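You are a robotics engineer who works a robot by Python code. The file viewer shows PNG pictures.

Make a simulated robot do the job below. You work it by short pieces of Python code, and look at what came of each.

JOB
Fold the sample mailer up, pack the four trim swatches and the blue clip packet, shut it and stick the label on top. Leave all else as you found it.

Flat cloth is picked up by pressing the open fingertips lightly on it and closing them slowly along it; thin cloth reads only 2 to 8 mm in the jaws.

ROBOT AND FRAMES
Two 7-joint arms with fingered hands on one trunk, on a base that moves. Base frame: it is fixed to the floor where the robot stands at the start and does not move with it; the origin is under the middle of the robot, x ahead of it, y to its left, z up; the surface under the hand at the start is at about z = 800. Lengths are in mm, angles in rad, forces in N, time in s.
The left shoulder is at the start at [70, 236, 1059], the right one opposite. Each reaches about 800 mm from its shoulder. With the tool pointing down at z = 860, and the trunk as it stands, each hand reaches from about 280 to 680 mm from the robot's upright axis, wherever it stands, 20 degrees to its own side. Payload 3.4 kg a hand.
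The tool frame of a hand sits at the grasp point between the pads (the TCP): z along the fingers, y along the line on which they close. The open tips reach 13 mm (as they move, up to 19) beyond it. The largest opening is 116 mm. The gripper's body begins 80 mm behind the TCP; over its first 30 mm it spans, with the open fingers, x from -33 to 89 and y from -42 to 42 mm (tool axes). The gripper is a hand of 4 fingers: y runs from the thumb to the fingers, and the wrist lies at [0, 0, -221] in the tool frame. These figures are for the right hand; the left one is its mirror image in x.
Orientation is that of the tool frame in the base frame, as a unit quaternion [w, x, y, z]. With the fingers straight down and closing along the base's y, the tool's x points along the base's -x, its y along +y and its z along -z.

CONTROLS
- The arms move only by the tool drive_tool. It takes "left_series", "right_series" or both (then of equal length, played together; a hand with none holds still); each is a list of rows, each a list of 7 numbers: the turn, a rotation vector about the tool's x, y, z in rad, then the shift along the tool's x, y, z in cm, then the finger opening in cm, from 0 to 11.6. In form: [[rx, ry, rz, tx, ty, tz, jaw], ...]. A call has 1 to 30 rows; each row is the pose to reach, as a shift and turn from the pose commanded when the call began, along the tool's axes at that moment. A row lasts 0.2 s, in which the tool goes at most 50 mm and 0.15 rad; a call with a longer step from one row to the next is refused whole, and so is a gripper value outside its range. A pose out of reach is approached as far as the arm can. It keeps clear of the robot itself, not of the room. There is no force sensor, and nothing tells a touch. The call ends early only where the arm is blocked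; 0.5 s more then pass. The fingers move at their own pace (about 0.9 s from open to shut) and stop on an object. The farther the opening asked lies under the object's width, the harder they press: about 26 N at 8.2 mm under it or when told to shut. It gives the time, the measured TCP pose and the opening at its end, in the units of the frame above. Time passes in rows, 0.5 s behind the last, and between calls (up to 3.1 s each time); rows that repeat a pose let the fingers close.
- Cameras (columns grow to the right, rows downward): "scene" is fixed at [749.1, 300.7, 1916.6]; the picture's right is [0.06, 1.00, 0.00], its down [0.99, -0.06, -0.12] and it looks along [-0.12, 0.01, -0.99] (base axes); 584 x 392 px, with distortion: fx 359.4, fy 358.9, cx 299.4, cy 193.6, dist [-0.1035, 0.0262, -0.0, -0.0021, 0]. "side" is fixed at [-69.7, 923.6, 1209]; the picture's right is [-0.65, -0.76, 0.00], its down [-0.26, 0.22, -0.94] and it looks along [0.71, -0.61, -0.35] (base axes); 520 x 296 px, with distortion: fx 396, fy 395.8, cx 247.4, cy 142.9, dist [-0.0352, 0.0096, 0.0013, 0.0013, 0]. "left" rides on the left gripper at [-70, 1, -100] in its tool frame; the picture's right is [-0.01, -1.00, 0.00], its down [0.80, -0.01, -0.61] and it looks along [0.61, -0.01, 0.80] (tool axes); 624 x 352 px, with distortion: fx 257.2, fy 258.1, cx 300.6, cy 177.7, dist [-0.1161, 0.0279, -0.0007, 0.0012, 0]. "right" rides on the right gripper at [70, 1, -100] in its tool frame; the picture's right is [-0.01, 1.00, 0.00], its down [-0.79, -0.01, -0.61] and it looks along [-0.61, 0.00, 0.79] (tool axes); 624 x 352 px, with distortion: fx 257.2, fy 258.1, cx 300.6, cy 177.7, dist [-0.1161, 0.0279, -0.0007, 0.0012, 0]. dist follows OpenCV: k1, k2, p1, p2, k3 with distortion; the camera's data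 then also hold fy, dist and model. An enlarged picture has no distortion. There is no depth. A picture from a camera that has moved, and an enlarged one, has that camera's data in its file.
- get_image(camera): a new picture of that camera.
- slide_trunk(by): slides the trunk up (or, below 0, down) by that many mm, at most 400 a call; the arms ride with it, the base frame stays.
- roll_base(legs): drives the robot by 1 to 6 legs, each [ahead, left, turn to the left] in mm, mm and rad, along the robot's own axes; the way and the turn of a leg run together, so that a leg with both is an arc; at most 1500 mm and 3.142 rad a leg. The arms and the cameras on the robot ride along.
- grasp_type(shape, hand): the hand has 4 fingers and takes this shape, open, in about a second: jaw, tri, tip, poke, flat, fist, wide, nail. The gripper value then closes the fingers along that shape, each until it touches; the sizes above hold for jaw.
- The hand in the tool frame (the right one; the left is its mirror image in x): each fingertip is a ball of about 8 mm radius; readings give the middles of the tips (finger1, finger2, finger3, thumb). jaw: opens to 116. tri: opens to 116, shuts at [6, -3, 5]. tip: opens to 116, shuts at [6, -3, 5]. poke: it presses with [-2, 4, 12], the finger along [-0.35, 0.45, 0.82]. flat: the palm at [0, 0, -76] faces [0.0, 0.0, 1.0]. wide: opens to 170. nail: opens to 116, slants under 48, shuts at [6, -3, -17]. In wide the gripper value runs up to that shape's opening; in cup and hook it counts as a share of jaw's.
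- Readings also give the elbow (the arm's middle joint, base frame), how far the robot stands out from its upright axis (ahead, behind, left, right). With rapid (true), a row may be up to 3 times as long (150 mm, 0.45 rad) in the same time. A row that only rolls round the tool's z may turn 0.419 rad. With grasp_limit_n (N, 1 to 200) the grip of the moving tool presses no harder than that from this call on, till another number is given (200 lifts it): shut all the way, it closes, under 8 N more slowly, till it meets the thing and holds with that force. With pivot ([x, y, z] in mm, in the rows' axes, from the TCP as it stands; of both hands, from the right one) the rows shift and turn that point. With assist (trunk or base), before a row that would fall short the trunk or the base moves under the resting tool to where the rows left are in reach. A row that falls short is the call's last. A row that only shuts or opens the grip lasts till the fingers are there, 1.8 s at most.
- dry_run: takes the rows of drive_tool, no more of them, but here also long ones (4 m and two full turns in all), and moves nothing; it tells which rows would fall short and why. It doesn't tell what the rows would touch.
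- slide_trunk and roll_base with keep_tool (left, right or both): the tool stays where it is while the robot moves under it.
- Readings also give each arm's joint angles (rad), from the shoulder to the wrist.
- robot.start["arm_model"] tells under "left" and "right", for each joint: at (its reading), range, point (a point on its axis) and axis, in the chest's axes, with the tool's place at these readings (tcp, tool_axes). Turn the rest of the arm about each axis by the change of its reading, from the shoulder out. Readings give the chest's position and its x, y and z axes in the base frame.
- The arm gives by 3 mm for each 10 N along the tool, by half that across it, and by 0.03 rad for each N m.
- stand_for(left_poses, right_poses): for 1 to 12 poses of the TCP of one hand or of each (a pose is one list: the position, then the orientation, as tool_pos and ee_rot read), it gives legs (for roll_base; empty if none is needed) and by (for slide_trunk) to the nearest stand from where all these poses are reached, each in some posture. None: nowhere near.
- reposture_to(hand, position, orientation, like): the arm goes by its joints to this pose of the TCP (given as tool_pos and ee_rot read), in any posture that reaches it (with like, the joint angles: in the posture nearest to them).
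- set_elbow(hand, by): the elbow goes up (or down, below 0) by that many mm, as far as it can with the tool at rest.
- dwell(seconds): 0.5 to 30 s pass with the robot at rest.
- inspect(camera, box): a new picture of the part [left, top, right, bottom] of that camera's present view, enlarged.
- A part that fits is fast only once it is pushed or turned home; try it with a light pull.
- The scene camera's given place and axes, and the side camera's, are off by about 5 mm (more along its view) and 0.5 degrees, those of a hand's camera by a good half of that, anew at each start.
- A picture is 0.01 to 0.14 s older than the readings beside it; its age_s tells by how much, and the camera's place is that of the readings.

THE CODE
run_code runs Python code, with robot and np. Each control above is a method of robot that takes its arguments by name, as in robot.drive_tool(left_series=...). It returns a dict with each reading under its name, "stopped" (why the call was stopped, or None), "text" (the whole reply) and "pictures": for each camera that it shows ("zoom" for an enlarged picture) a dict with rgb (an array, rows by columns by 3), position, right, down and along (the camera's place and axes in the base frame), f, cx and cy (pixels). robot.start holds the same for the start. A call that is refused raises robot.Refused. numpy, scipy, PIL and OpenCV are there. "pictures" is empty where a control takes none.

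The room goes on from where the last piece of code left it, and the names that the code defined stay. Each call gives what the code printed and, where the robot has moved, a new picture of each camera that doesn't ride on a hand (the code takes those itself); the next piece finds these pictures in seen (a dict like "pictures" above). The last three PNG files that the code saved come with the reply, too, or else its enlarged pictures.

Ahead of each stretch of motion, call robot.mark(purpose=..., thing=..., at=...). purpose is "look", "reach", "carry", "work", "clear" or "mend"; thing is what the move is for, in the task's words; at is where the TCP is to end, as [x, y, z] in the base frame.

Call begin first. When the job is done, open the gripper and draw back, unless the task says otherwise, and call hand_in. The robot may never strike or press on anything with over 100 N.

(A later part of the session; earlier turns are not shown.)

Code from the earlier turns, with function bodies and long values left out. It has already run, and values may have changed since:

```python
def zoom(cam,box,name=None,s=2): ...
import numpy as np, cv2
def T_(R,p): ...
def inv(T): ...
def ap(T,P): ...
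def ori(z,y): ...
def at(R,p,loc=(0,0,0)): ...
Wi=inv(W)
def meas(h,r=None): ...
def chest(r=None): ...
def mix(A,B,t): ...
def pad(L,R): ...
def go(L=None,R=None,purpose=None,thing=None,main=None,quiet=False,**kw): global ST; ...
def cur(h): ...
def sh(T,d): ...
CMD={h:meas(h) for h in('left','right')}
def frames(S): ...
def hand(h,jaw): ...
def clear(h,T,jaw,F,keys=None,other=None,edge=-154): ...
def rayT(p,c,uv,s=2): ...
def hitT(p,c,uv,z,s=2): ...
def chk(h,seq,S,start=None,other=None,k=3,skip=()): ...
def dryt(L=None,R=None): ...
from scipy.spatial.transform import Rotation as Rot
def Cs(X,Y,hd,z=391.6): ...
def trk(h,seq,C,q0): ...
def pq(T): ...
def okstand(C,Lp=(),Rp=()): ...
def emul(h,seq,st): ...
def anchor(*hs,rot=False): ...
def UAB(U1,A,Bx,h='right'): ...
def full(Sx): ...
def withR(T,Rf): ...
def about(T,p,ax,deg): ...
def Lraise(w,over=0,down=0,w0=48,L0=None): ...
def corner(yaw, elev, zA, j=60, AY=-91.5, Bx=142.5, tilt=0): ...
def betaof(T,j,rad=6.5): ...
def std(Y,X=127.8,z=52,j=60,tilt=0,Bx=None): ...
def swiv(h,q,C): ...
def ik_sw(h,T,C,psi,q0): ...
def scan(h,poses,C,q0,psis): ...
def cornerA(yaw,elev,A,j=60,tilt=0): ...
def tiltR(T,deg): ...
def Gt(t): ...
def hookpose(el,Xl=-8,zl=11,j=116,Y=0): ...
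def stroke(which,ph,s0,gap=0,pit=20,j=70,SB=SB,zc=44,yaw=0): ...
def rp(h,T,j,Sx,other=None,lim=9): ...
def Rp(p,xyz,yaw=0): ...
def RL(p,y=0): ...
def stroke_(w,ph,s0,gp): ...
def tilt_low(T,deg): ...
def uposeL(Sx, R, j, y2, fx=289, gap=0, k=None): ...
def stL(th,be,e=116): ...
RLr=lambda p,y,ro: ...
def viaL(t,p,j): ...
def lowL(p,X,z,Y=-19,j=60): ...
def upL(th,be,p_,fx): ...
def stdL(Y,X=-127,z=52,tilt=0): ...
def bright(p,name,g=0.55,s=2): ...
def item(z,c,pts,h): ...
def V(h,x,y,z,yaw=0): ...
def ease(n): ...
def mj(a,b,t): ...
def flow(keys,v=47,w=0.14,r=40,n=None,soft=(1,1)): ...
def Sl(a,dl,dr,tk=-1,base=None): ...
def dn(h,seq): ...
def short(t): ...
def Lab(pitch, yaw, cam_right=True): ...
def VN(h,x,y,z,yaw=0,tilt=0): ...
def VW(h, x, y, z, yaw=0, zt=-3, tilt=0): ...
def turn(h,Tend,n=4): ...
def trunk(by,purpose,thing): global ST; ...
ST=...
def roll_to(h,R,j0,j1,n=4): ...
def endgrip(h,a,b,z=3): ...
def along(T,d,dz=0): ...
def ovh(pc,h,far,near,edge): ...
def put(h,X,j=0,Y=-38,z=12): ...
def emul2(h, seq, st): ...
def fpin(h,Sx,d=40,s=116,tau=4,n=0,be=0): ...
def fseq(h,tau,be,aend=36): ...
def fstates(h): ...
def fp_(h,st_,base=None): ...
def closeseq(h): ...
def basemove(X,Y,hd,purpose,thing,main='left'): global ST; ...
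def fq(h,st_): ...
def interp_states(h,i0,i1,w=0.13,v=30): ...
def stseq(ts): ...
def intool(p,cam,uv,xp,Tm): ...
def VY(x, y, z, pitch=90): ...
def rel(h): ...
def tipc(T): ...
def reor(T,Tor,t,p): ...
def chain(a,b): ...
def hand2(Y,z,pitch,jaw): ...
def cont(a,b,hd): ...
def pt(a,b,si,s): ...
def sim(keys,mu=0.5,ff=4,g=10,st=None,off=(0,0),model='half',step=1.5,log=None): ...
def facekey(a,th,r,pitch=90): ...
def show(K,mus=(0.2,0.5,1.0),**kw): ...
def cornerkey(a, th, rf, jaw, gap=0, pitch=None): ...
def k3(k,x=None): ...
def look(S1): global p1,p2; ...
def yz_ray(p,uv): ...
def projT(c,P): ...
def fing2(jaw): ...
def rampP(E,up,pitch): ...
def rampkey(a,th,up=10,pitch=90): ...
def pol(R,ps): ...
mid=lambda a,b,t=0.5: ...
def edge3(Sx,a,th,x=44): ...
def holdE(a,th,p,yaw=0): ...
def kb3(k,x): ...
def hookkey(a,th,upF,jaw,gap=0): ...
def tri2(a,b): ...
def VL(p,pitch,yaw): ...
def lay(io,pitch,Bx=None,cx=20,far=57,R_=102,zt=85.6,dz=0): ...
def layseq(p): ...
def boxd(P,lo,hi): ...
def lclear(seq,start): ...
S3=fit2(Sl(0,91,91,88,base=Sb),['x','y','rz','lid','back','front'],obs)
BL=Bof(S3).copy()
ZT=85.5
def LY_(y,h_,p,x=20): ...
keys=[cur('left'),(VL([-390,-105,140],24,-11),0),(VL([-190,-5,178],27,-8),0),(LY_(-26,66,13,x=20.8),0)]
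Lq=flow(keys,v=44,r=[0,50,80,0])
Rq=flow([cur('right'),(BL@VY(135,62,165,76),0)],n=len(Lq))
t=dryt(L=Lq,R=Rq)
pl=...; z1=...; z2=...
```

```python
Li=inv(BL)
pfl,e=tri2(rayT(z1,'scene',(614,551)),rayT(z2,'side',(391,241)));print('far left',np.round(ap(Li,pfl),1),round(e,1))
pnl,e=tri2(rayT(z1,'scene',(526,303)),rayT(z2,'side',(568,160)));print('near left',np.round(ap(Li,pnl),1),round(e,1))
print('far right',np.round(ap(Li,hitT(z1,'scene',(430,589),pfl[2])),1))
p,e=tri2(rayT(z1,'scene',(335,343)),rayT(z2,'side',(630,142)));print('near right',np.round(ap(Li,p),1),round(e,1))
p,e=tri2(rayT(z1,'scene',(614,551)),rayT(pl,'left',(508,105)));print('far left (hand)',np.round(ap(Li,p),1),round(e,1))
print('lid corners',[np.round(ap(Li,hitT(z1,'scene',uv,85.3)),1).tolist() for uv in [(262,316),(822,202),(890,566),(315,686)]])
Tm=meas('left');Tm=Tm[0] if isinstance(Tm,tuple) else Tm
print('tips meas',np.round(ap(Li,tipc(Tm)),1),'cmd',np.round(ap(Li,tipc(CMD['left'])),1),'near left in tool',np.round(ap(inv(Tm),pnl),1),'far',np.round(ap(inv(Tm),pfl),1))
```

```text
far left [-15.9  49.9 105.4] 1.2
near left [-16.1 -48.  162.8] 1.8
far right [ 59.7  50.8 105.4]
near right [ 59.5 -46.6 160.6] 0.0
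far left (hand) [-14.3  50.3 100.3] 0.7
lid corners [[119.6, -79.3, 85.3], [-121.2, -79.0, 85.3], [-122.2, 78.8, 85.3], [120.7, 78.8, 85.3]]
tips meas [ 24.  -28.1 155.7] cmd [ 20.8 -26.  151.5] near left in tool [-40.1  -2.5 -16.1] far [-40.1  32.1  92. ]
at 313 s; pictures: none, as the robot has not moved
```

```python
XL=18.5
Lq=[(LY_(y,h_,p,x=XL),0) for y,h_,p in [(-22,57,13),(-19.5,48,13),(-22.5,40.5,17),(-26.5,31,24),(-29.8,22.5,31),(-31.8,16.5,37)]]
RH=LY_(46,48,79,x=78)
Rq=flow([cur('right'),(RH,0)],n=6)
Sx=dict(S3);chk('left',Lq,Sx)
d_,nm=clear('right',LY_(41,4,80),0,frames(Sx),other=('left',Lq[-1][0],0));print('hands',d_['other'].min())
t=dryt(L=Lq+[Lq[-1]]*2,R=Rq+[(LY_(41,20,80),0),(LY_(41,4,80),0)]);print(t)
if 'every row' in t:
    go(L=Lq,R=Rq,purpose='carry',thing='label',main='left')
    pl=robot.get_image(camera='left')['pictures']['left'];bright(pl,'c.png',0.7)
    z1=zoom('scene',[110,150,245,262],'a.png',2);bright(z1,'a.png',0.7)
    z2=zoom('side',[280,60,400,160],'b.png',2);bright(z2,'b.png',0.6)
```

```text
left {'front': (0.5, 'b+5', 4), 'lid': (2.6, 'c+0', 5), 'tuck': (3.3, 'c+4', 5)}
hands 7.2892556676759845
every row is in reach
t 315.9 rows 6
left at [ 14.9  14.7 105.8] off [ 2.1 -1.7  0.8] 0.009 gap 0.1 q [ 1.23  0.6  -1.91  2.13  0.08 -1.4  -1.35] tips [[-20, 5, 3], [18, 6, 1], [19, -4, 5], [-18, -4, 5]]
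right at [ 78.6  91.6 139.2] off [ 0.3 -0.8  0.8] 0.005 gap 0.4 q [ 1.15  0.1  -1.18  1.24 -2.26  1.64  1.07] tips [[19, 7, 5], [-19, 7, 4], [-19, -6, 4], [18, -5, 4]]
at 316 s; pictures: scene, side, c.png, a.png, b.png
```

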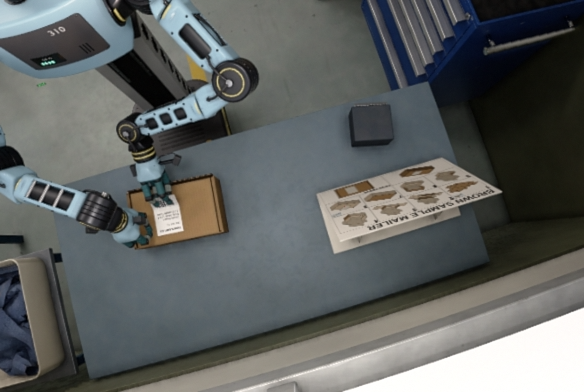

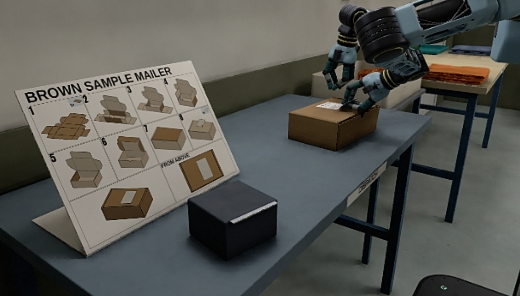

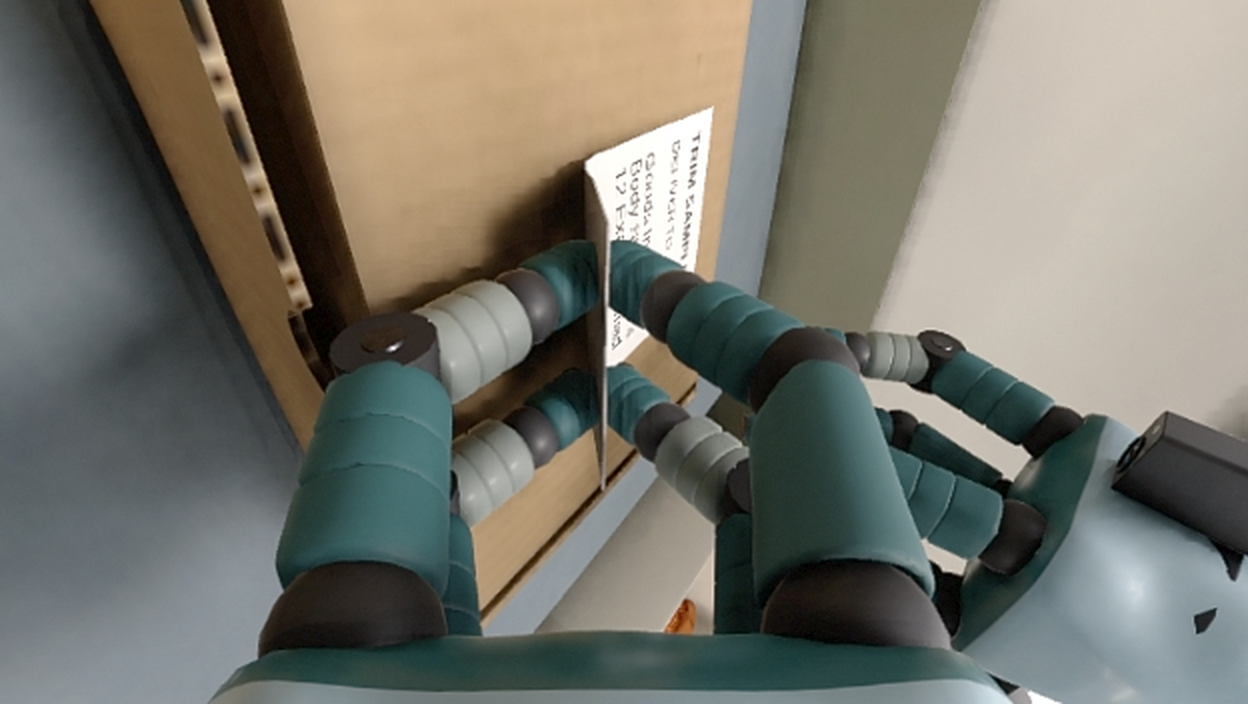

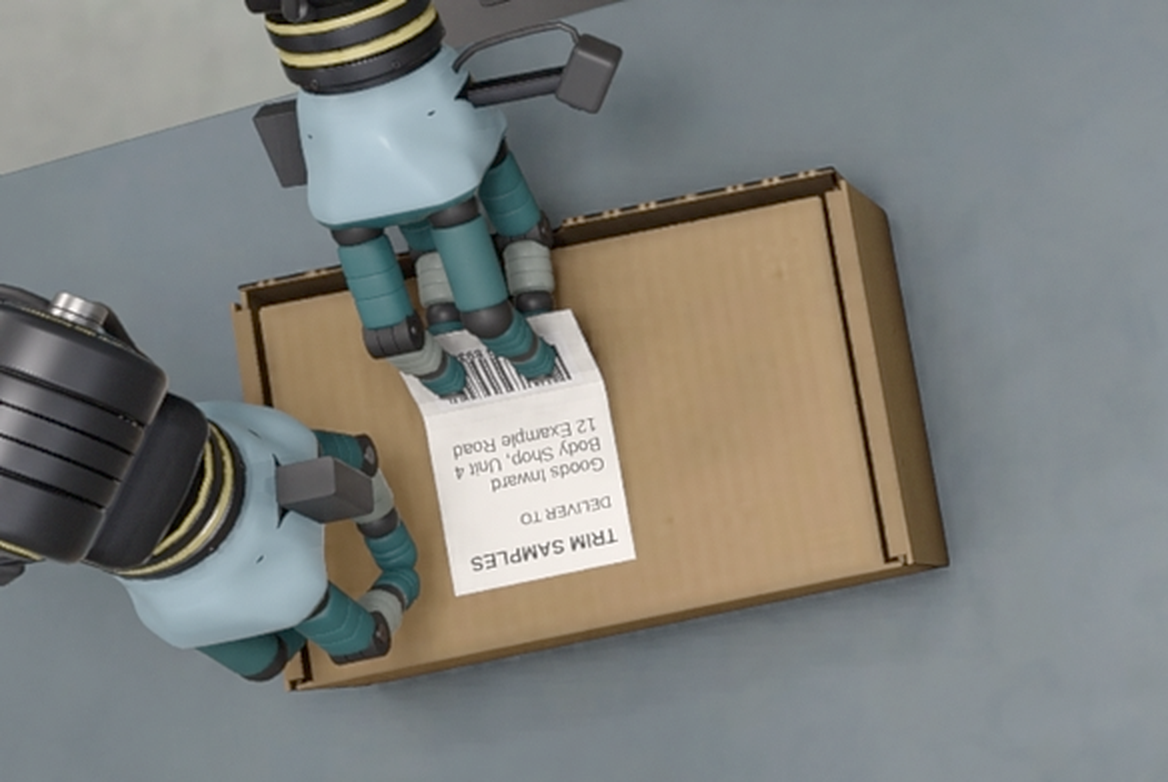

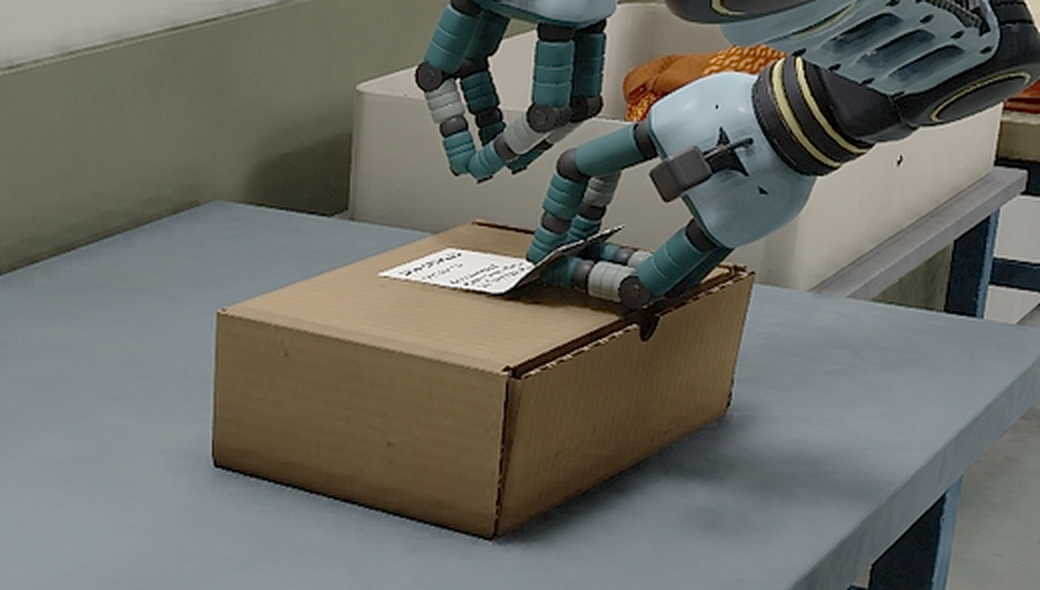

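```python
cs=np.array([hitT(z1,'scene',uv,85.3) for uv in [(260,308),(821,196),(886,562),(312,679)]])
ctr=cs.mean(0);ex=(cs[0]-cs[1])+(cs[3]-cs[2]);yaw=np.degrees(np.arctan2(ex[1],ex[0]));print(np.round(ctr,1),round(yaw,2))
BL=T_(Rot.from_euler('z',yaw,degrees=True).as_matrix(),[ctr[0],ctr[1],0]);Li=inv(BL)
print('label',[np.round(ap(Li,hitT(z1,'scene',uv,85.8)),1).tolist() for uv in [(636,558),(455,596),(607,384),(426,421)]])
Sx=dict(S3,x=S3['x']+0.6,y=S3['y']-2.3,rz=round(yaw,1))
T0_=CMD['left'];up_y=-T0_[:3,1];fw=-BL[:3,1]
L1=sh(T0_,5*up_y+[0,0,1]);L2=sh(L1,34*fw+[0,0,8])
Pp=LY_(41,3.5,83,x=19.5)
for nm_,T,j in (('hold',T0_,0),('open',L1,10)):
    d_,nm=clear('right',Pp,0,frames(Sx),other=('left',T,j));print(nm_,d_['other'].min().round(1))
chk('left',[(L1,10),(L2,10)],Sx,start=(L1,10))
LE=VL([-190,-110,200],55,-4)
Lw=flow([(L1,10),(L2,10),(sh(L2,40*fw+[-25,0,40]),25),(LE,50)],r=[0,10,25,0],v=40)
Rp=[(LY_(43,34,81,x=50),0),(LY_(41,18,83,x=24),0),(LY_(41,9,83,x=19.5),0),(Pp,0)]
Lq=[(T0_,0)]*4+[(L1,10),(L1,10)]+Lw
print(len(Lq),dryt(L=Lq,R=Rp))
```

```text
[-3.3 50.5 85.3] -4.68
label [[-19.0, 56.8, 85.8], [57.6, 57.3, 85.8], [-18.7, -17.9, 85.8], [58.5, -17.6, 85.8]]
hold 6.8
open -0.7
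left {'lid': (3.6, 'b+0', 0), 'front': (4.5, 'b+5', 0), 'tuck': (6.6, 'c+4', 0)}
15 left hand would fall short: row 10, 11, 12, 13, 14, 15 (row 10: joint 4 at its end (1 is at the shoulder); short by 22.0 mm and 0.035 rad; the last pose is in reach with the trunk moved by 150.0 mm; with assist the robot looks for a place from which the rows are in reach)
at 316 s; pictures: scene, side
```

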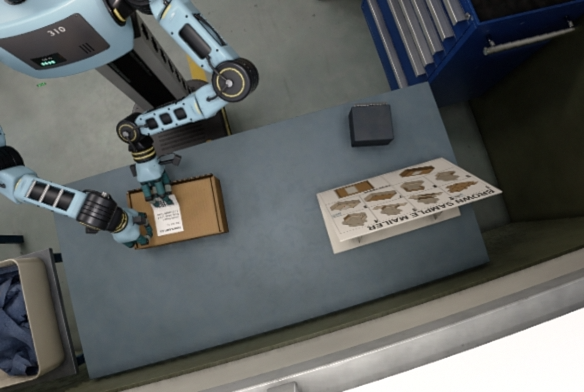

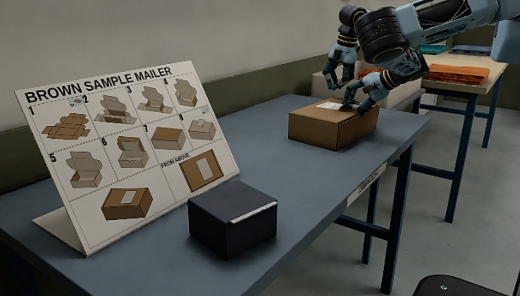

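```python
L1=sh(T0_,4*up_y+2*fw+[0,0,1.5]);L2=sh(L1,32*fw+[0,0,8])
for pr_ in (88,86,84):
    Pp=LY_(44,3.5,pr_,x=19.5)
    Rp=[(LY_(45,34,(79+pr_)/2,x=52),0),(LY_(44,18,pr_,x=25),0),(LY_(44,9,pr_,x=19.5),0),(Pp,0)]
    Lw=flow([(L1,9),(L2,9),(VL([-25,-42,155],50,-4),20),(VL([-150,-25,185],67,-4),40),(VL([-255,-35,190],74,-4),60)],r=[0,10,25,50,0],v=44)
    Lq=[(T0_,0)]*4+[(L1,9),(L1,9)]+Lw
    d_,nm=clear('right',Pp,0,frames(Sx),other=('left',L1,9))
    t=dryt(L=Lq,R=Rp);print(pr_,len(Lq),d_['other'].min().round(1),t[:160])
    if 'every row' in t: break
chk('left',Lw,Sx,start=(L1,9))
if 'every row' in t:
    go(R=Rp+[(Pp,0)],purpose='work',thing='label',main='right',grasp_limit_n=30)
    z1=zoom('scene',[110,150,245,262],'a.png',2);bright(z1,'a.png',0.7)
    z2=zoom('side',[295,65,385,140],'b.png',2);bright(z2,'b.png',0.6)
    pr=robot.get_image(camera='right')['pictures']['right'];bright(pr,'c.png',0.8)
```

```text
88 15 9.3 every row is in reach
left {'lid': (5.6, 'b+0', 0), 'front': (6.7, 'b+4', 0), 'tuck': (7.8, 'c+3', 0)}
t 317.2 rows 5
left at [ 14.8  14.5 106.3] off [ 2.  -1.9  1.3] 0.013 gap 0.1 q [ 1.23  0.61 -1.91  2.12  0.08 -1.4  -1.35] tips [[-20, 5, 3], [18, 6, 1], [19, -4, 5], [-18, -4, 5]]
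right at [19.3 90.1 97.4] off [-0.4 -2.6  3.4] 0.007 gap 0.4 q [ 1.22 -0.27 -1.18  0.58 -2.18  1.52  0.87] tips [[19, 6, 4], [-19, 5, 5], [-20, -3, 5], [18, -4, 2]]
at 317 s; pictures: scene, side, a.png, b.png, c.png
```

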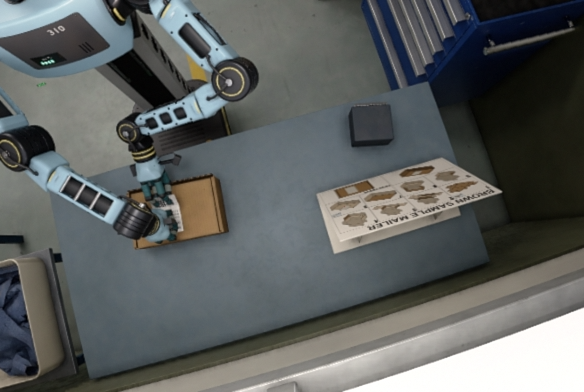

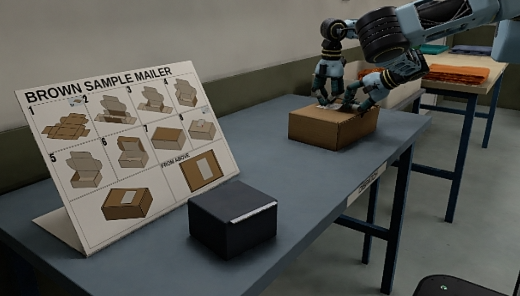

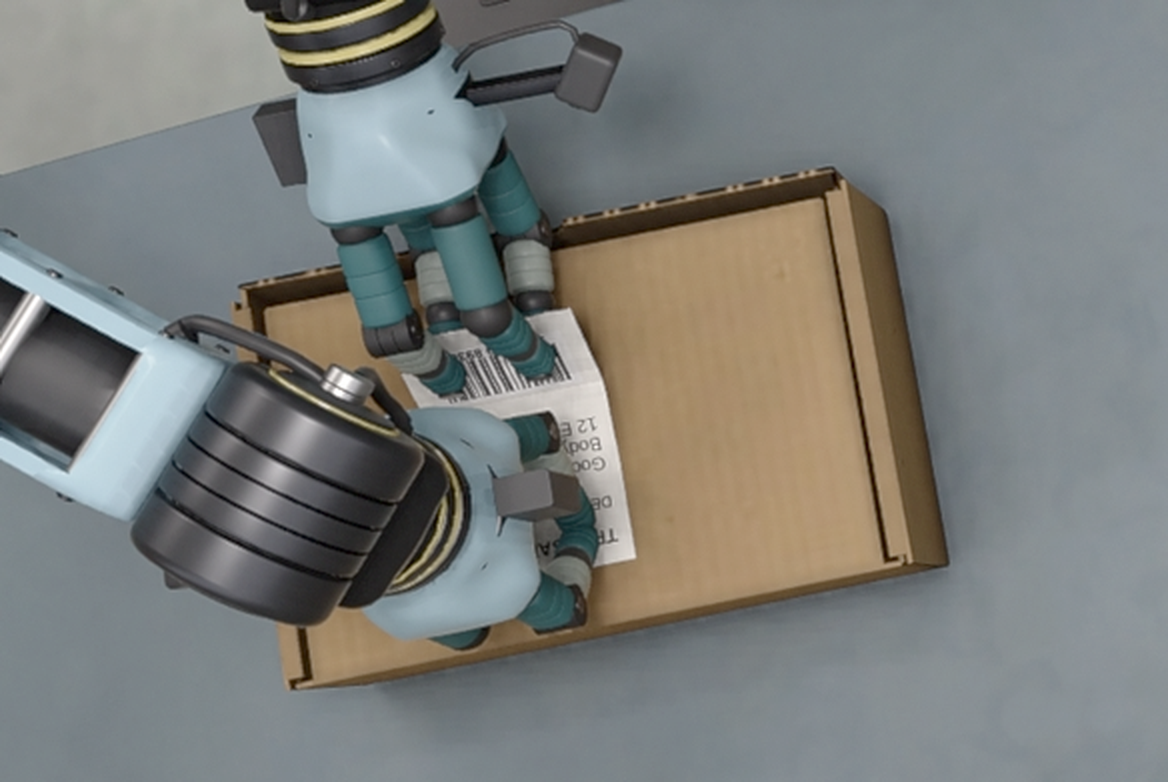

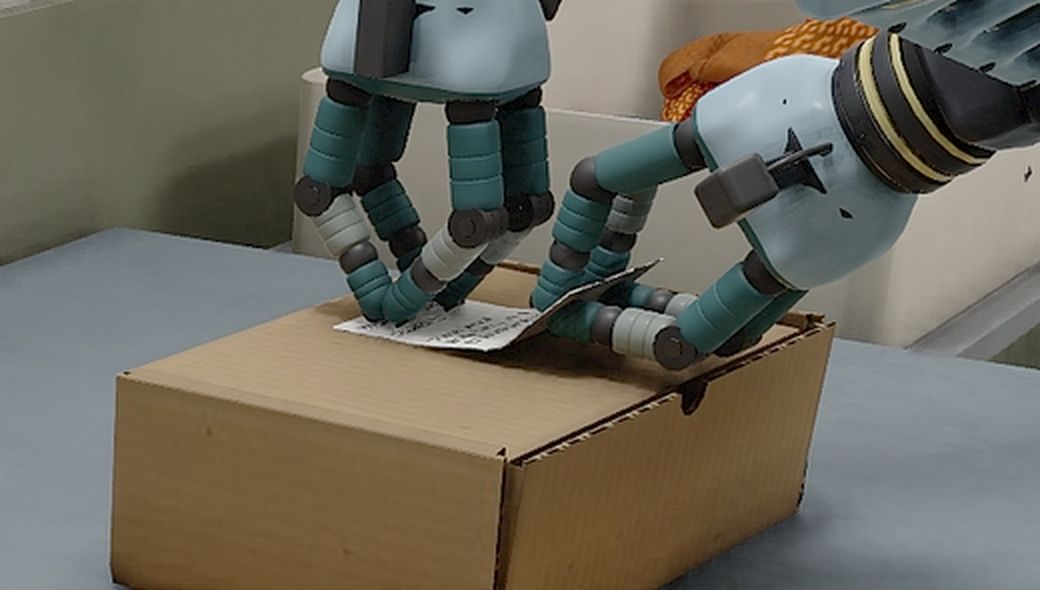

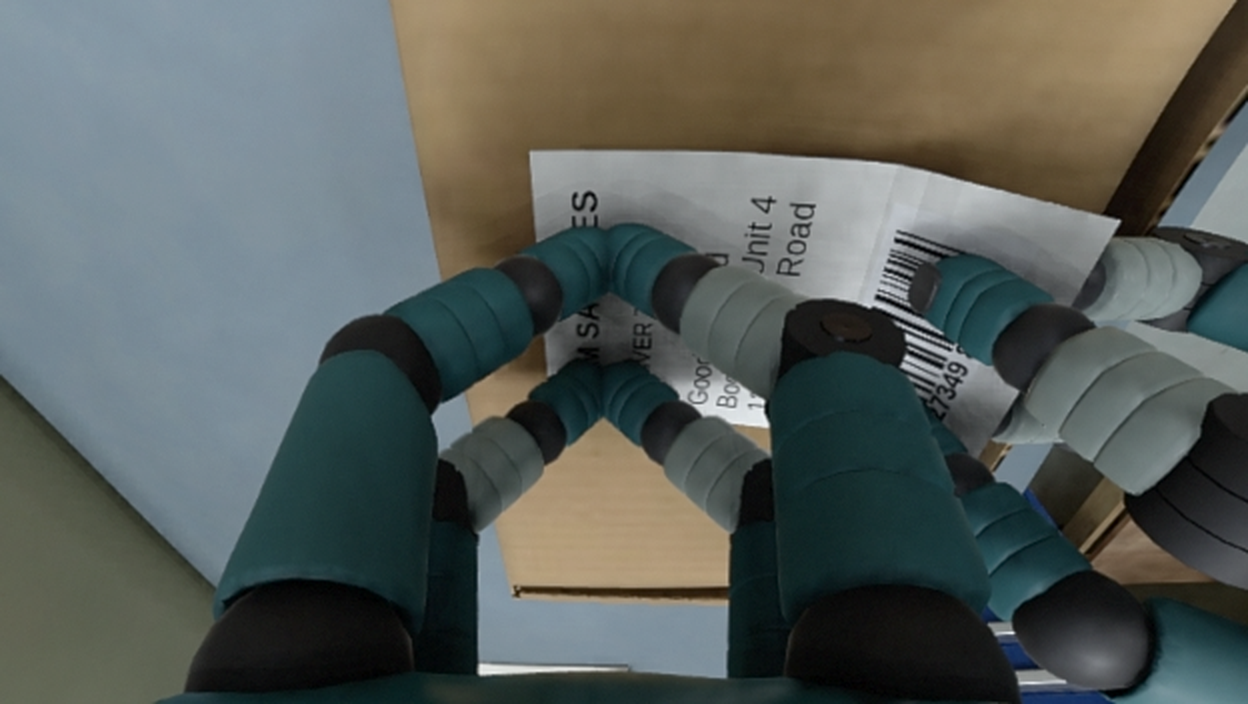

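```python
Lq=[(L1,9),(L1,9)]+Lw
t=dryt(L=Lq);print(t)
if 'every row' in t:
    go(L=Lq,purpose='clear',thing='label',main='left')
    z1=zoom('scene',[110,150,245,262],'a.png',2);bright(z1,'a.png',0.7)
    z2=zoom('side',[295,65,385,140],'b.png',2);bright(z2,'b.png',0.6)
    pr=robot.get_image(camera='right')['pictures']['right'];bright(pr,'c.png',0.8)
```

```text
every row is in reach
t 320.8 rows 11
left at [-253.1  -37.5  196.7] off [ 2.  -1.1  1.9] 0.009 gap 59.3 q [ 1.55  1.54 -1.6   2.22  1.37 -1.3  -2.5 ] tips [[-18, 38, 5], [19, 38, 4], [19, -37, 4], [-18, -38, 5]]
right at [17.8 91.5 96.8] off [-1.9 -1.1  2.8] 0.008 gap 0.4 q [ 1.22 -0.27 -1.18  0.58 -2.18  1.51  0.87] tips [[19, 6, 4], [-19, 5, 5], [-20, -3, 5], [19, -3, 4]]
at 321 s; pictures: scene, side, a.png, b.png, c.png
```

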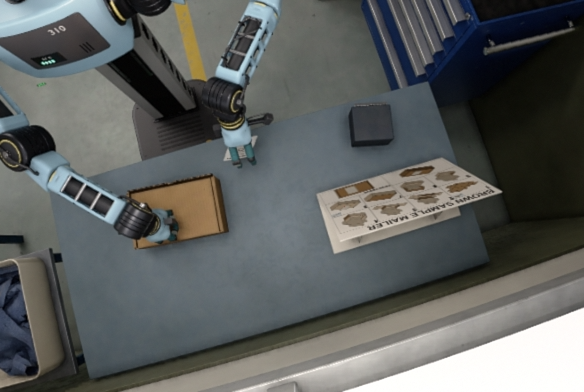

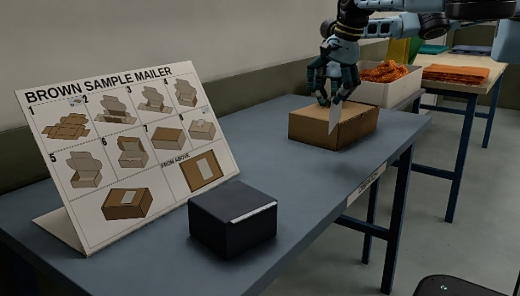

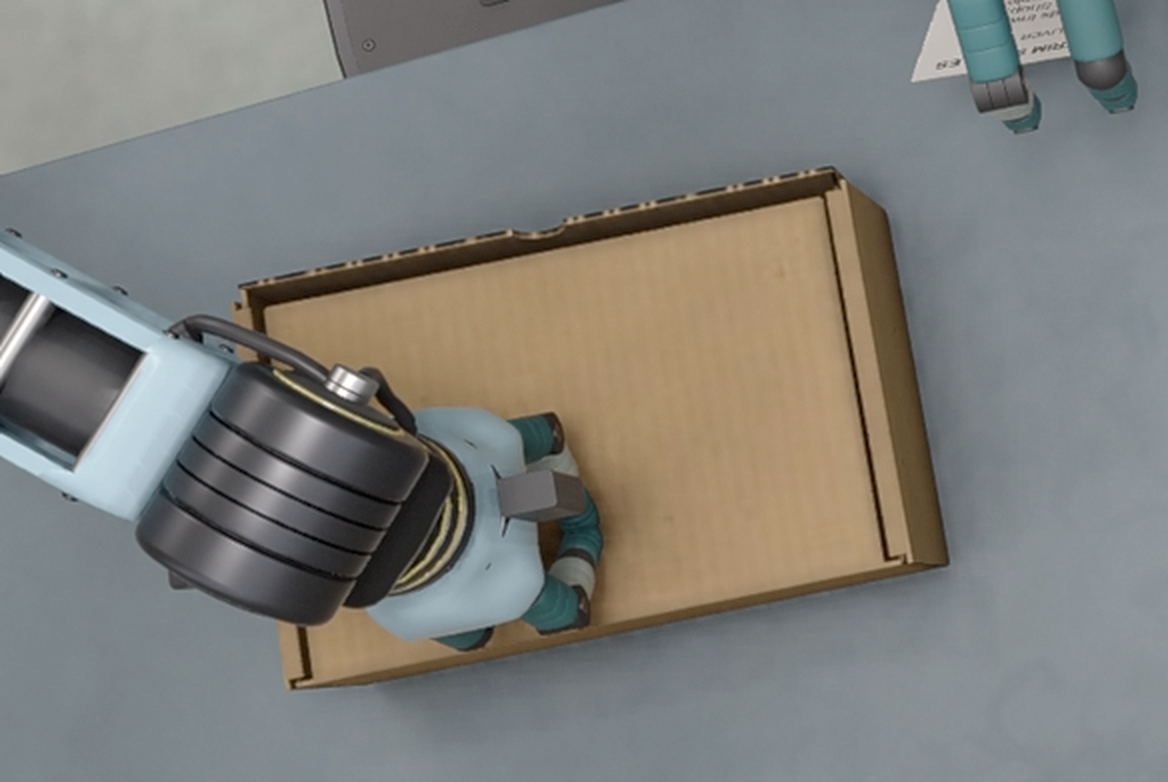

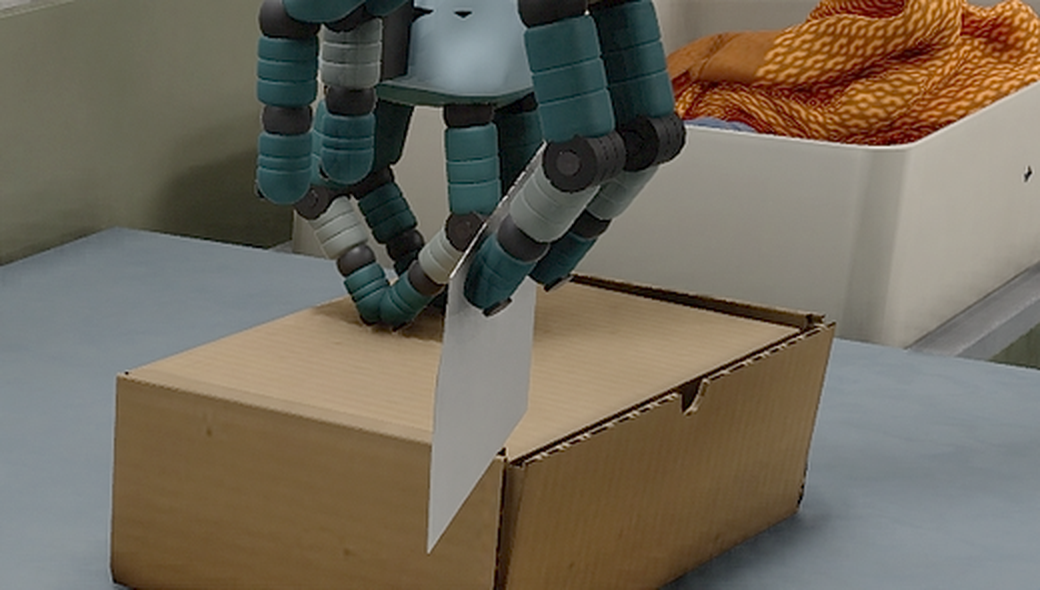

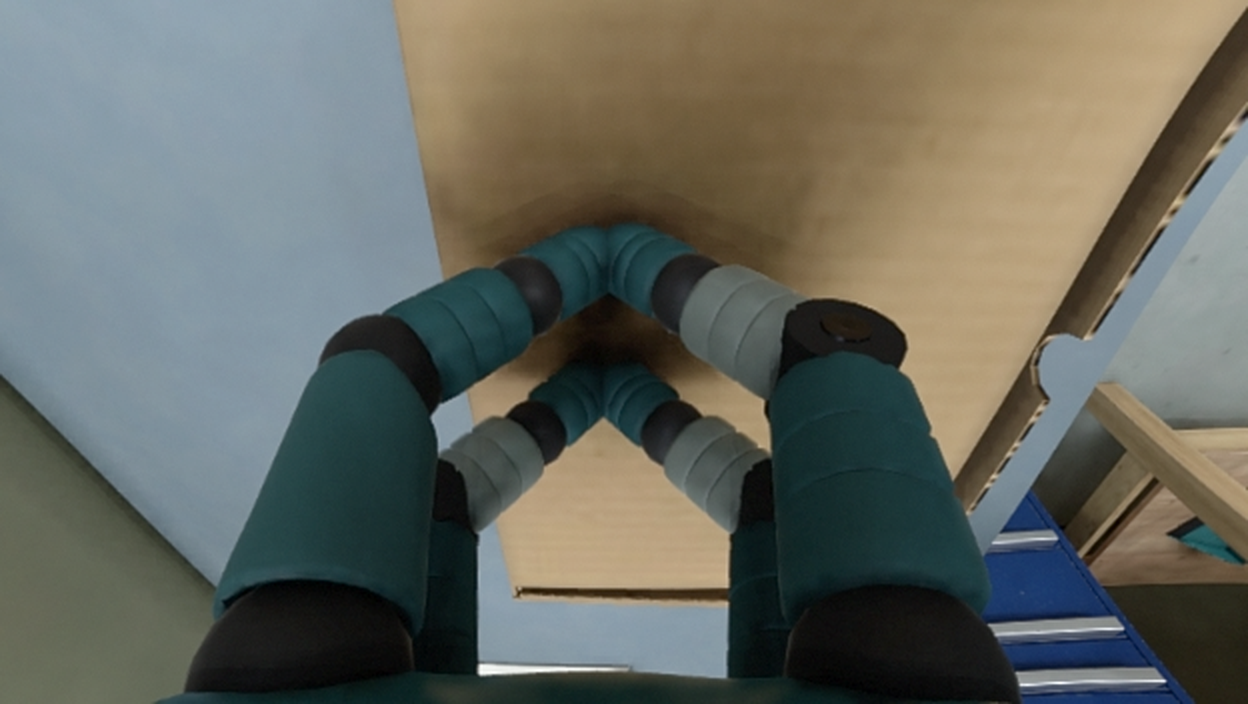

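```python
pl=robot.get_image(camera='left')['pictures']['left'];bright(pl,'c.png',0.7)
z2=zoom('side',[300,60,387,155],'b.png',2);bright(z2,'b.png',0.6)
z1=zoom('scene',[195,110,292,180],'a.png',2);bright(z1,'a.png',0.7)
print(ST['text'])
```

```text
time_s: 320.8
left_tool_pos: [510.9, 169.5, 998.2]
left_ee_rot: [-0.108, 0.75, -0.645, 0.094]
left_finger_gap: 59.3
left_shape: jaw
left_fingertips: [[-18.5, 37.7, 5.1], [19.1, 38.5, 3.8], [18.6, -37.4, 4.2], [-18.1, -37.8, 4.6]]
left_joint angles: [1.546, 1.536, -1.597, 2.225, 1.368, -1.299, -2.501]
left_elbow: [163.2, 270.3, 1228.2]
right_tool_pos: [696.6, -66.2, 898.3]
right_ee_rot: [-0.013, 0.758, -0.653, 0.013]
right_finger_gap: 0.4
right_shape: jaw
right_fingertips: [[19.1, 6.2, 4.3], [-18.7, 5.3, 4.7], [-19.5, -2.8, 4.9], [18.6, -3.3, 4.0]]
right_joint angles: [1.216, -0.269, -1.183, 0.585, -2.185, 1.51, 0.873]
right_elbow: [504.2, -314.1, 1149.9]
left joints allow a turn about the tool's z of: [0.349, -5.411]
trunk travel left (down, up): [-732.0, 208.0]
robot x, y, heading: [168.4, -252.1, 0.22]
stands out: [602.0, 263.0, 575.0, 299.0]
chest position: [173.4, -247.8, 1225.8]
chest axes: [[0.9751, 0.222, -0.0019], [-0.222, 0.9751, -0.0016], [0.0015, 0.002, 1.0]]
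at 321 s; pictures: c.png, b.png, a.png
```

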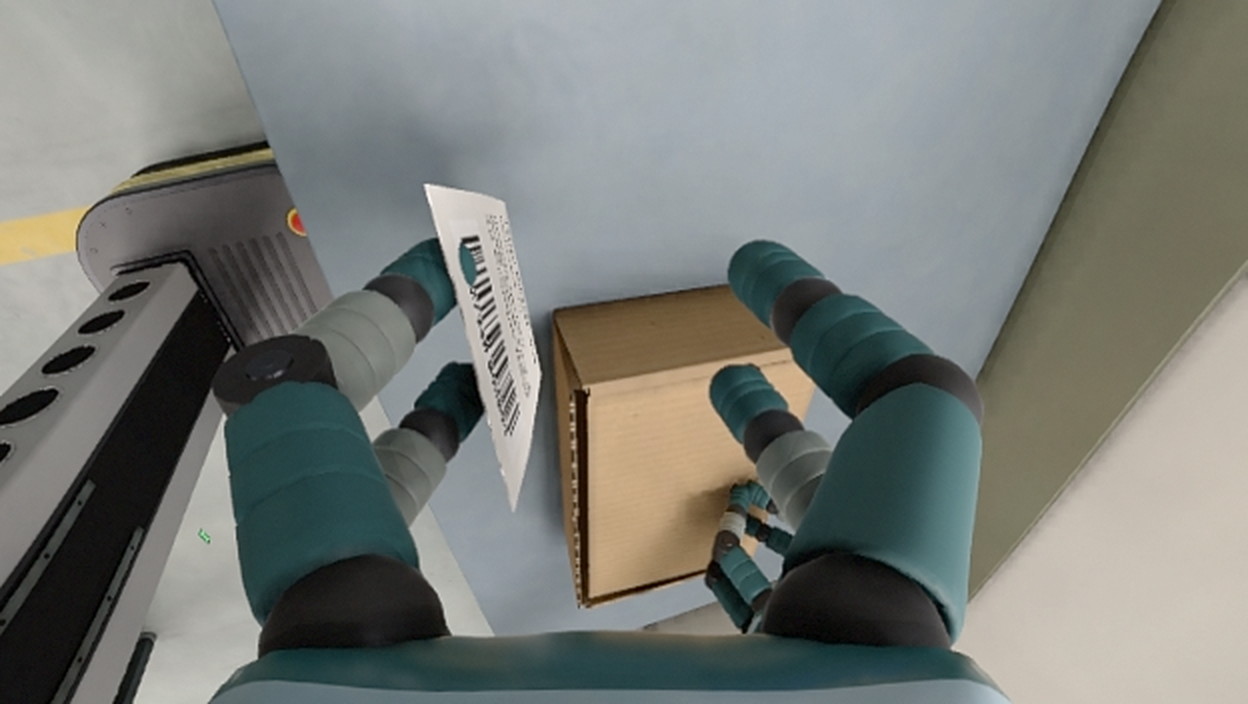

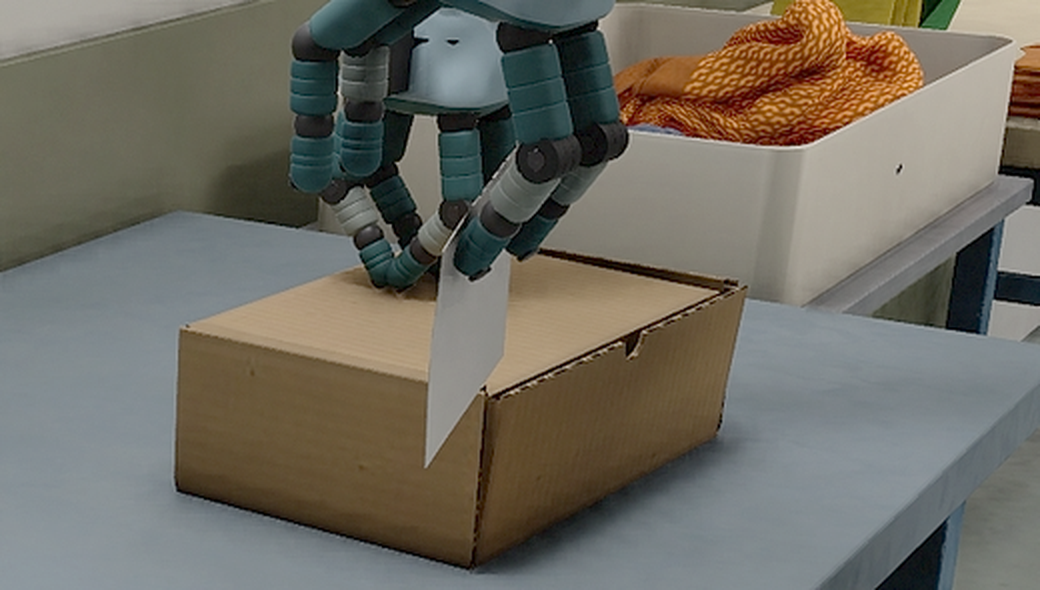

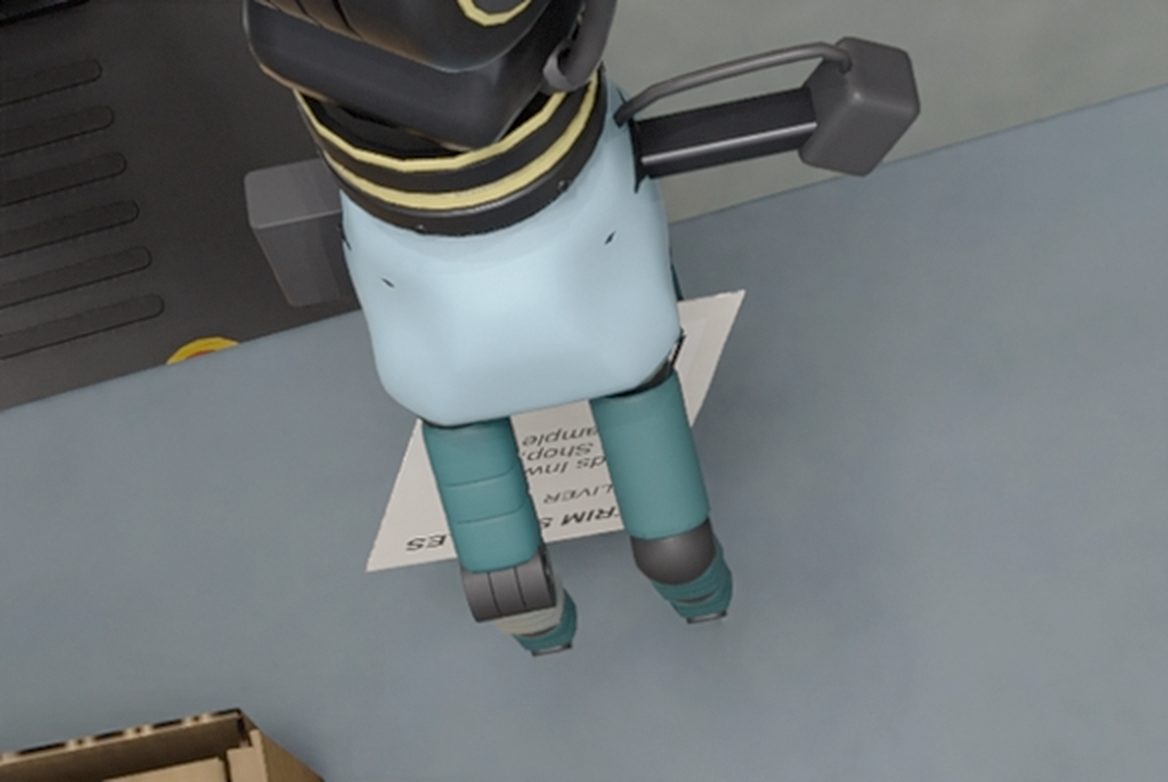

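```python
zh=zoom('left',[160,80,330,270],'c.png',2);bright(zh,'c.png',0.7)
zh2=zoom('left',[185,95,289,175],'a.png',2);bright(zh2,'a.png',0.7)
Tm=meas('left');Tm=Tm[0] if isinstance(Tm,tuple) else Tm
for nm,uv,us in [('near left',(425,184),(517,146)),('kink left',(505,203),(441,250))]:
    p,e=tri2(rayT(pl,'left',uv),rayT(z2,'side',us));print(nm,np.round(ap(inv(Tm),p),1),round(e,1))
p,e=tri2(rayT(pl,'left',(425,184)),rayT(z1,'scene',(746,290)));print('near left (scene)',np.round(ap(inv(Tm),p),1),round(e,1))
for nm,uv in [('near right',(513,512)),('kink right',(541,372))]: print(nm,np.round(intool(pl,'left',uv,36,Tm),1))
p,e=tri2(rayT(z2,'side',(502,357)),rayT(z1,'scene',(366,571)));print('far right',np.round(ap(inv(Tm),p),1),round(e,1),np.round(p))
```

```text
near left [-45.8  35.5 -43. ] 14.3
kink left [-31.8  25.3   4.6] 3.7
near left (scene) [-43.5  34.3  -6.2] 1.4
near right [ 36.   23.4 -24.2]
kink right [36.  21.4 32.7]
far right [69.1 27.  74.9] 0.1 [-184.  -47.  117.]
at 321 s; pictures: c.png, a.png
```

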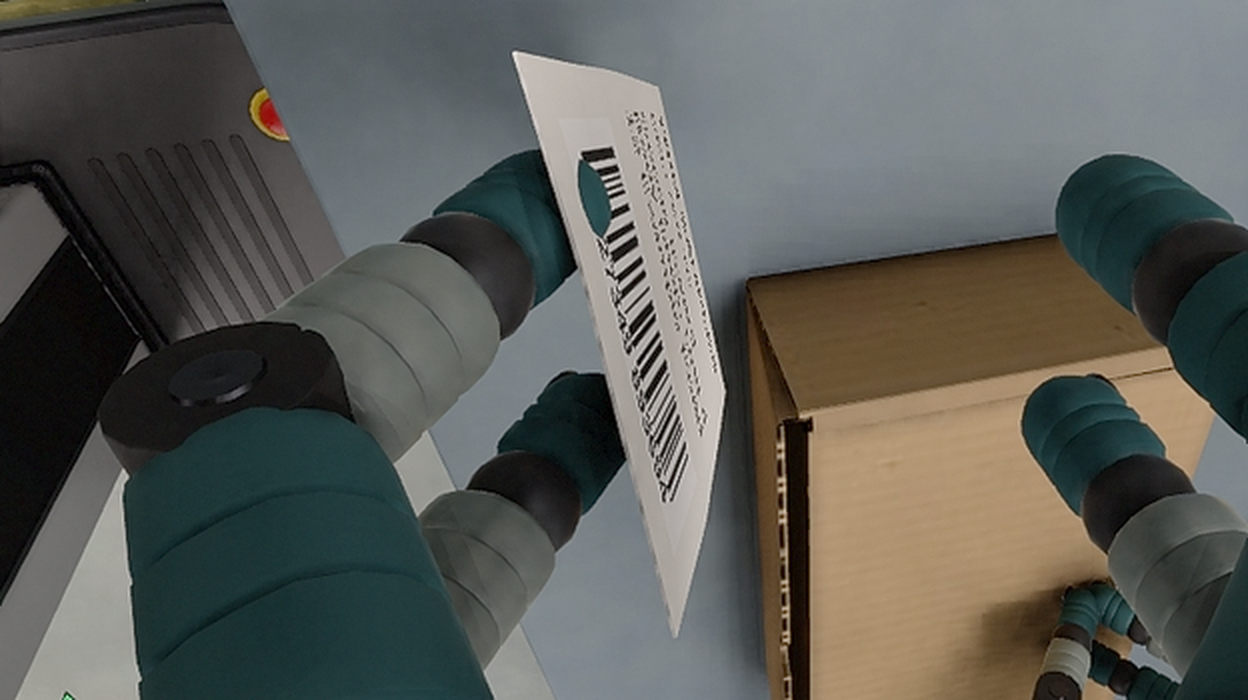

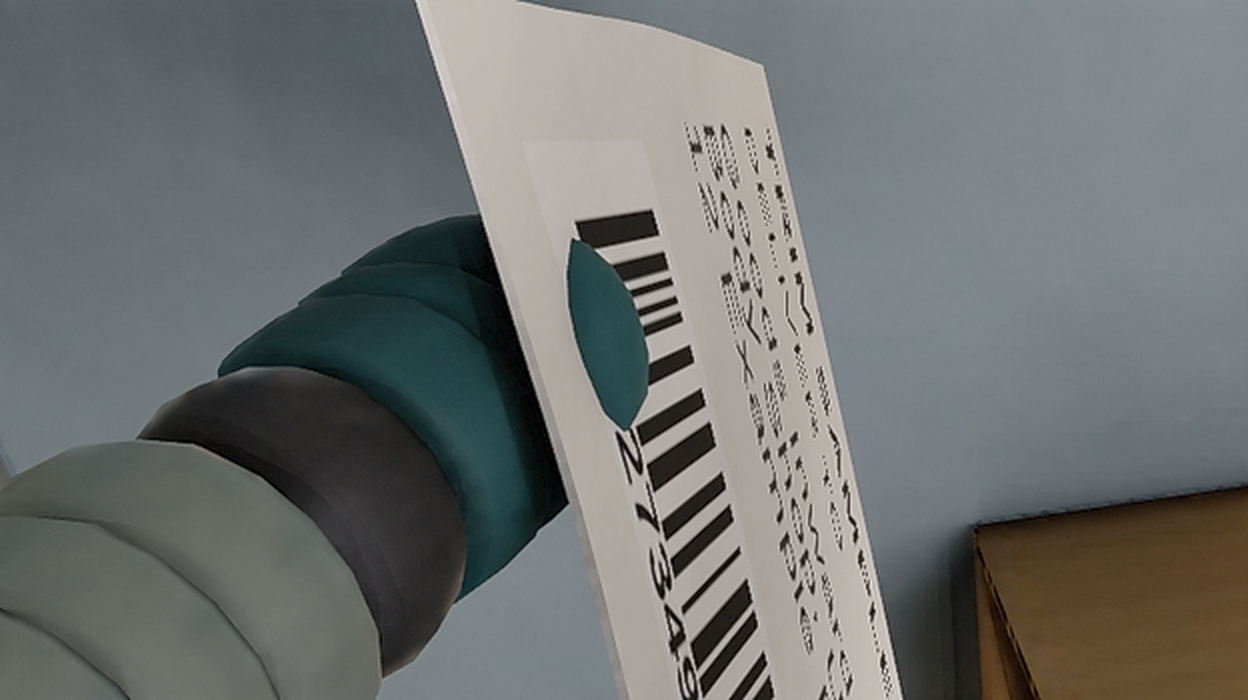

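```python
Ti=inv(Tm);Cn={}
for nm,a_,b_ in [('near left',rayT(pl,'left',(425,184)),rayT(z1,'scene',(746,290))),('far left',rayT(pl,'left',(505,203)),rayT(z2,'side',(426,467))),('near right',rayT(pl,'left',(513,512)),rayT(z2,'side',(517,146))),('far right',rayT(pl,'left',(541,372)),rayT(z2,'side',(502,357))),('far right2',rayT(z1,'scene',(366,571)),rayT(z2,'side',(502,357))),('near left2',rayT(z1,'scene',(746,290)),rayT(z2,'side',(462,215)))]:
    p,e=tri2(a_,b_);Cn[nm]=ap(Ti,p);print(nm,np.round(Cn[nm],1),round(e,1))
for a_,b_ in [('near left','near right'),('far left','far right'),('near left','far left'),('near right','far right')]:
    v=Cn[b_]-Cn[a_];print(a_,b_,round(np.linalg.norm(v),1),np.round(v/np.linalg.norm(v),3))
```

```text
near left [-43.5  34.3  -6.2] 1.4
far left [  2.4  40.6 102.4] 0.7
near right [ 26.   20.5 -28.4] 2.7
far right [69.8 27.2 74.8] 0.7
far right2 [69.1 27.  74.9] 0.1
near left2 [-42.4  32.5 -14.4] 4.8
near left near right 74.3 [ 0.936 -0.186 -0.298]
far left far right 74.1 [ 0.91  -0.18  -0.373]
near left far left 118.1 [0.388 0.053 0.92 ]
near right far right 112.2 [0.39  0.06  0.919]
at 321 s; pictures: none, as the robot has not moved
```

```python
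w_t=np.array([0.923,-0.183,-0.336]);w_t/=np.linalg.norm(w_t)
def Qfor(w):
    ax=np.cross(w,[1,0,0]);return Rot.from_rotvec(ax/np.linalg.norm(ax)*np.arccos(w[0])).as_matrix()
JL=30;Rd=Rot.from_euler('x',11,degrees=True).as_matrix();w30=Rd@w_t;print(np.round(w30,3),np.round(Rd@[0.38,-0.15,0.91],2))
def LP(y,h_,p,x=0.5,w=None,c=None):
    # pad contact point at box (x,y,lid+h_), label's width along box X
    w=w30 if w is None else w;c=np.array([-19,8+JL/2-6,5.]) if c is None else c
    return BL@at(VY(0,0,0,p)[:3,:3]@Qfor(w),[x,y,ZT+h_],c)
for p in (25,30,35,40):
    T=LP(-30,25,p);Pm=np.array(hand('left',JL)[0]);Pw=ap(inv(BL)@T,Pm[:,:3]);m=(Pw[:,1]>-100)
    print(p,'lowest over box',np.round((Pw[m,2]-Pm[m,3]).min()-ZT,1),'wrist',np.round(ap(T,[0,0,-221])))
def RP(y,z,x=19.5,lean=0):
    # right hand open, camera to the back; its left pair of pads at box (x, y+-19, z)
    R=Rot.from_euler('y',lean,degrees=True).as_matrix()@ori(np.array([0,0,-1.]),np.array([1.,0,0]))
    return BL@at(R,[x,y,z],[0,-66,5])
print(np.round(RP(25,84),2))
HL2=LP(-24,78,27)
keysL=[cur('left'),(sh(mix(CMD['left'],HL2,0.3),[-25,22,32]),50),(sh(mix(CMD['left'],HL2,0.7),[0,18,28]),38),(HL2,JL)]
Lq=flow(keysL,v=34,w=0.1,r=[0,40,40,0])
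HR2=RP(30,165,x=105)
Rq=flow([cur('right'),(sh(CMD['right'],[0,0,12]),0),(sh(mix(CMD['right'],HR2,0.35),[0,0,25]),40),(HR2,116)],r=[0,5,30,0],n=len(Lq))
print(len(Lq),len(Rq),dryt(L=Lq,R=Rq))
print(dryt(L=Lq+[(LP(-24,50,27),JL),(LP(-31,25,33),JL),(LP(-66,25,33),JL)],R=pad(Lq,Rq)[1]+[(RP(25,110),116),(RP(25,84),116),(RP(25,84),116)]))
print('hang z',[int(ap(T,[-19,30,5])[2]) for T,_ in Lq],[int(ap(T,[69,27,75])[0]) for T,_ in Lq])
```

```text
[ 0.924 -0.116 -0.365] [ 0.38 -0.32  0.86]
25 lowest over box -3.3 wrist [  82. -167.  205.]
30 lowest over box 0.4 wrist [  82. -158.  220.]
35 lowest over box 0.6 wrist [  83. -148.  235.]
40 lowest over box 0.2 wrist [  84. -137.  248.]
[[ 0.08  1.    0.   83.94]
 [ 1.   -0.08  0.   68.47]
 [ 0.    0.   -1.   89.  ]
 [ 0.    0.    0.    1.  ]]
11 13 every row is in reach
every row is in reach
hang z [185, 193, 199, 200, 197, 193, 188, 180, 169, 157, 152] [-177, -160, -141, -116, -88, -60, -32, -5, 20, 44, 55]
at 321 s; pictures: scene, side
```

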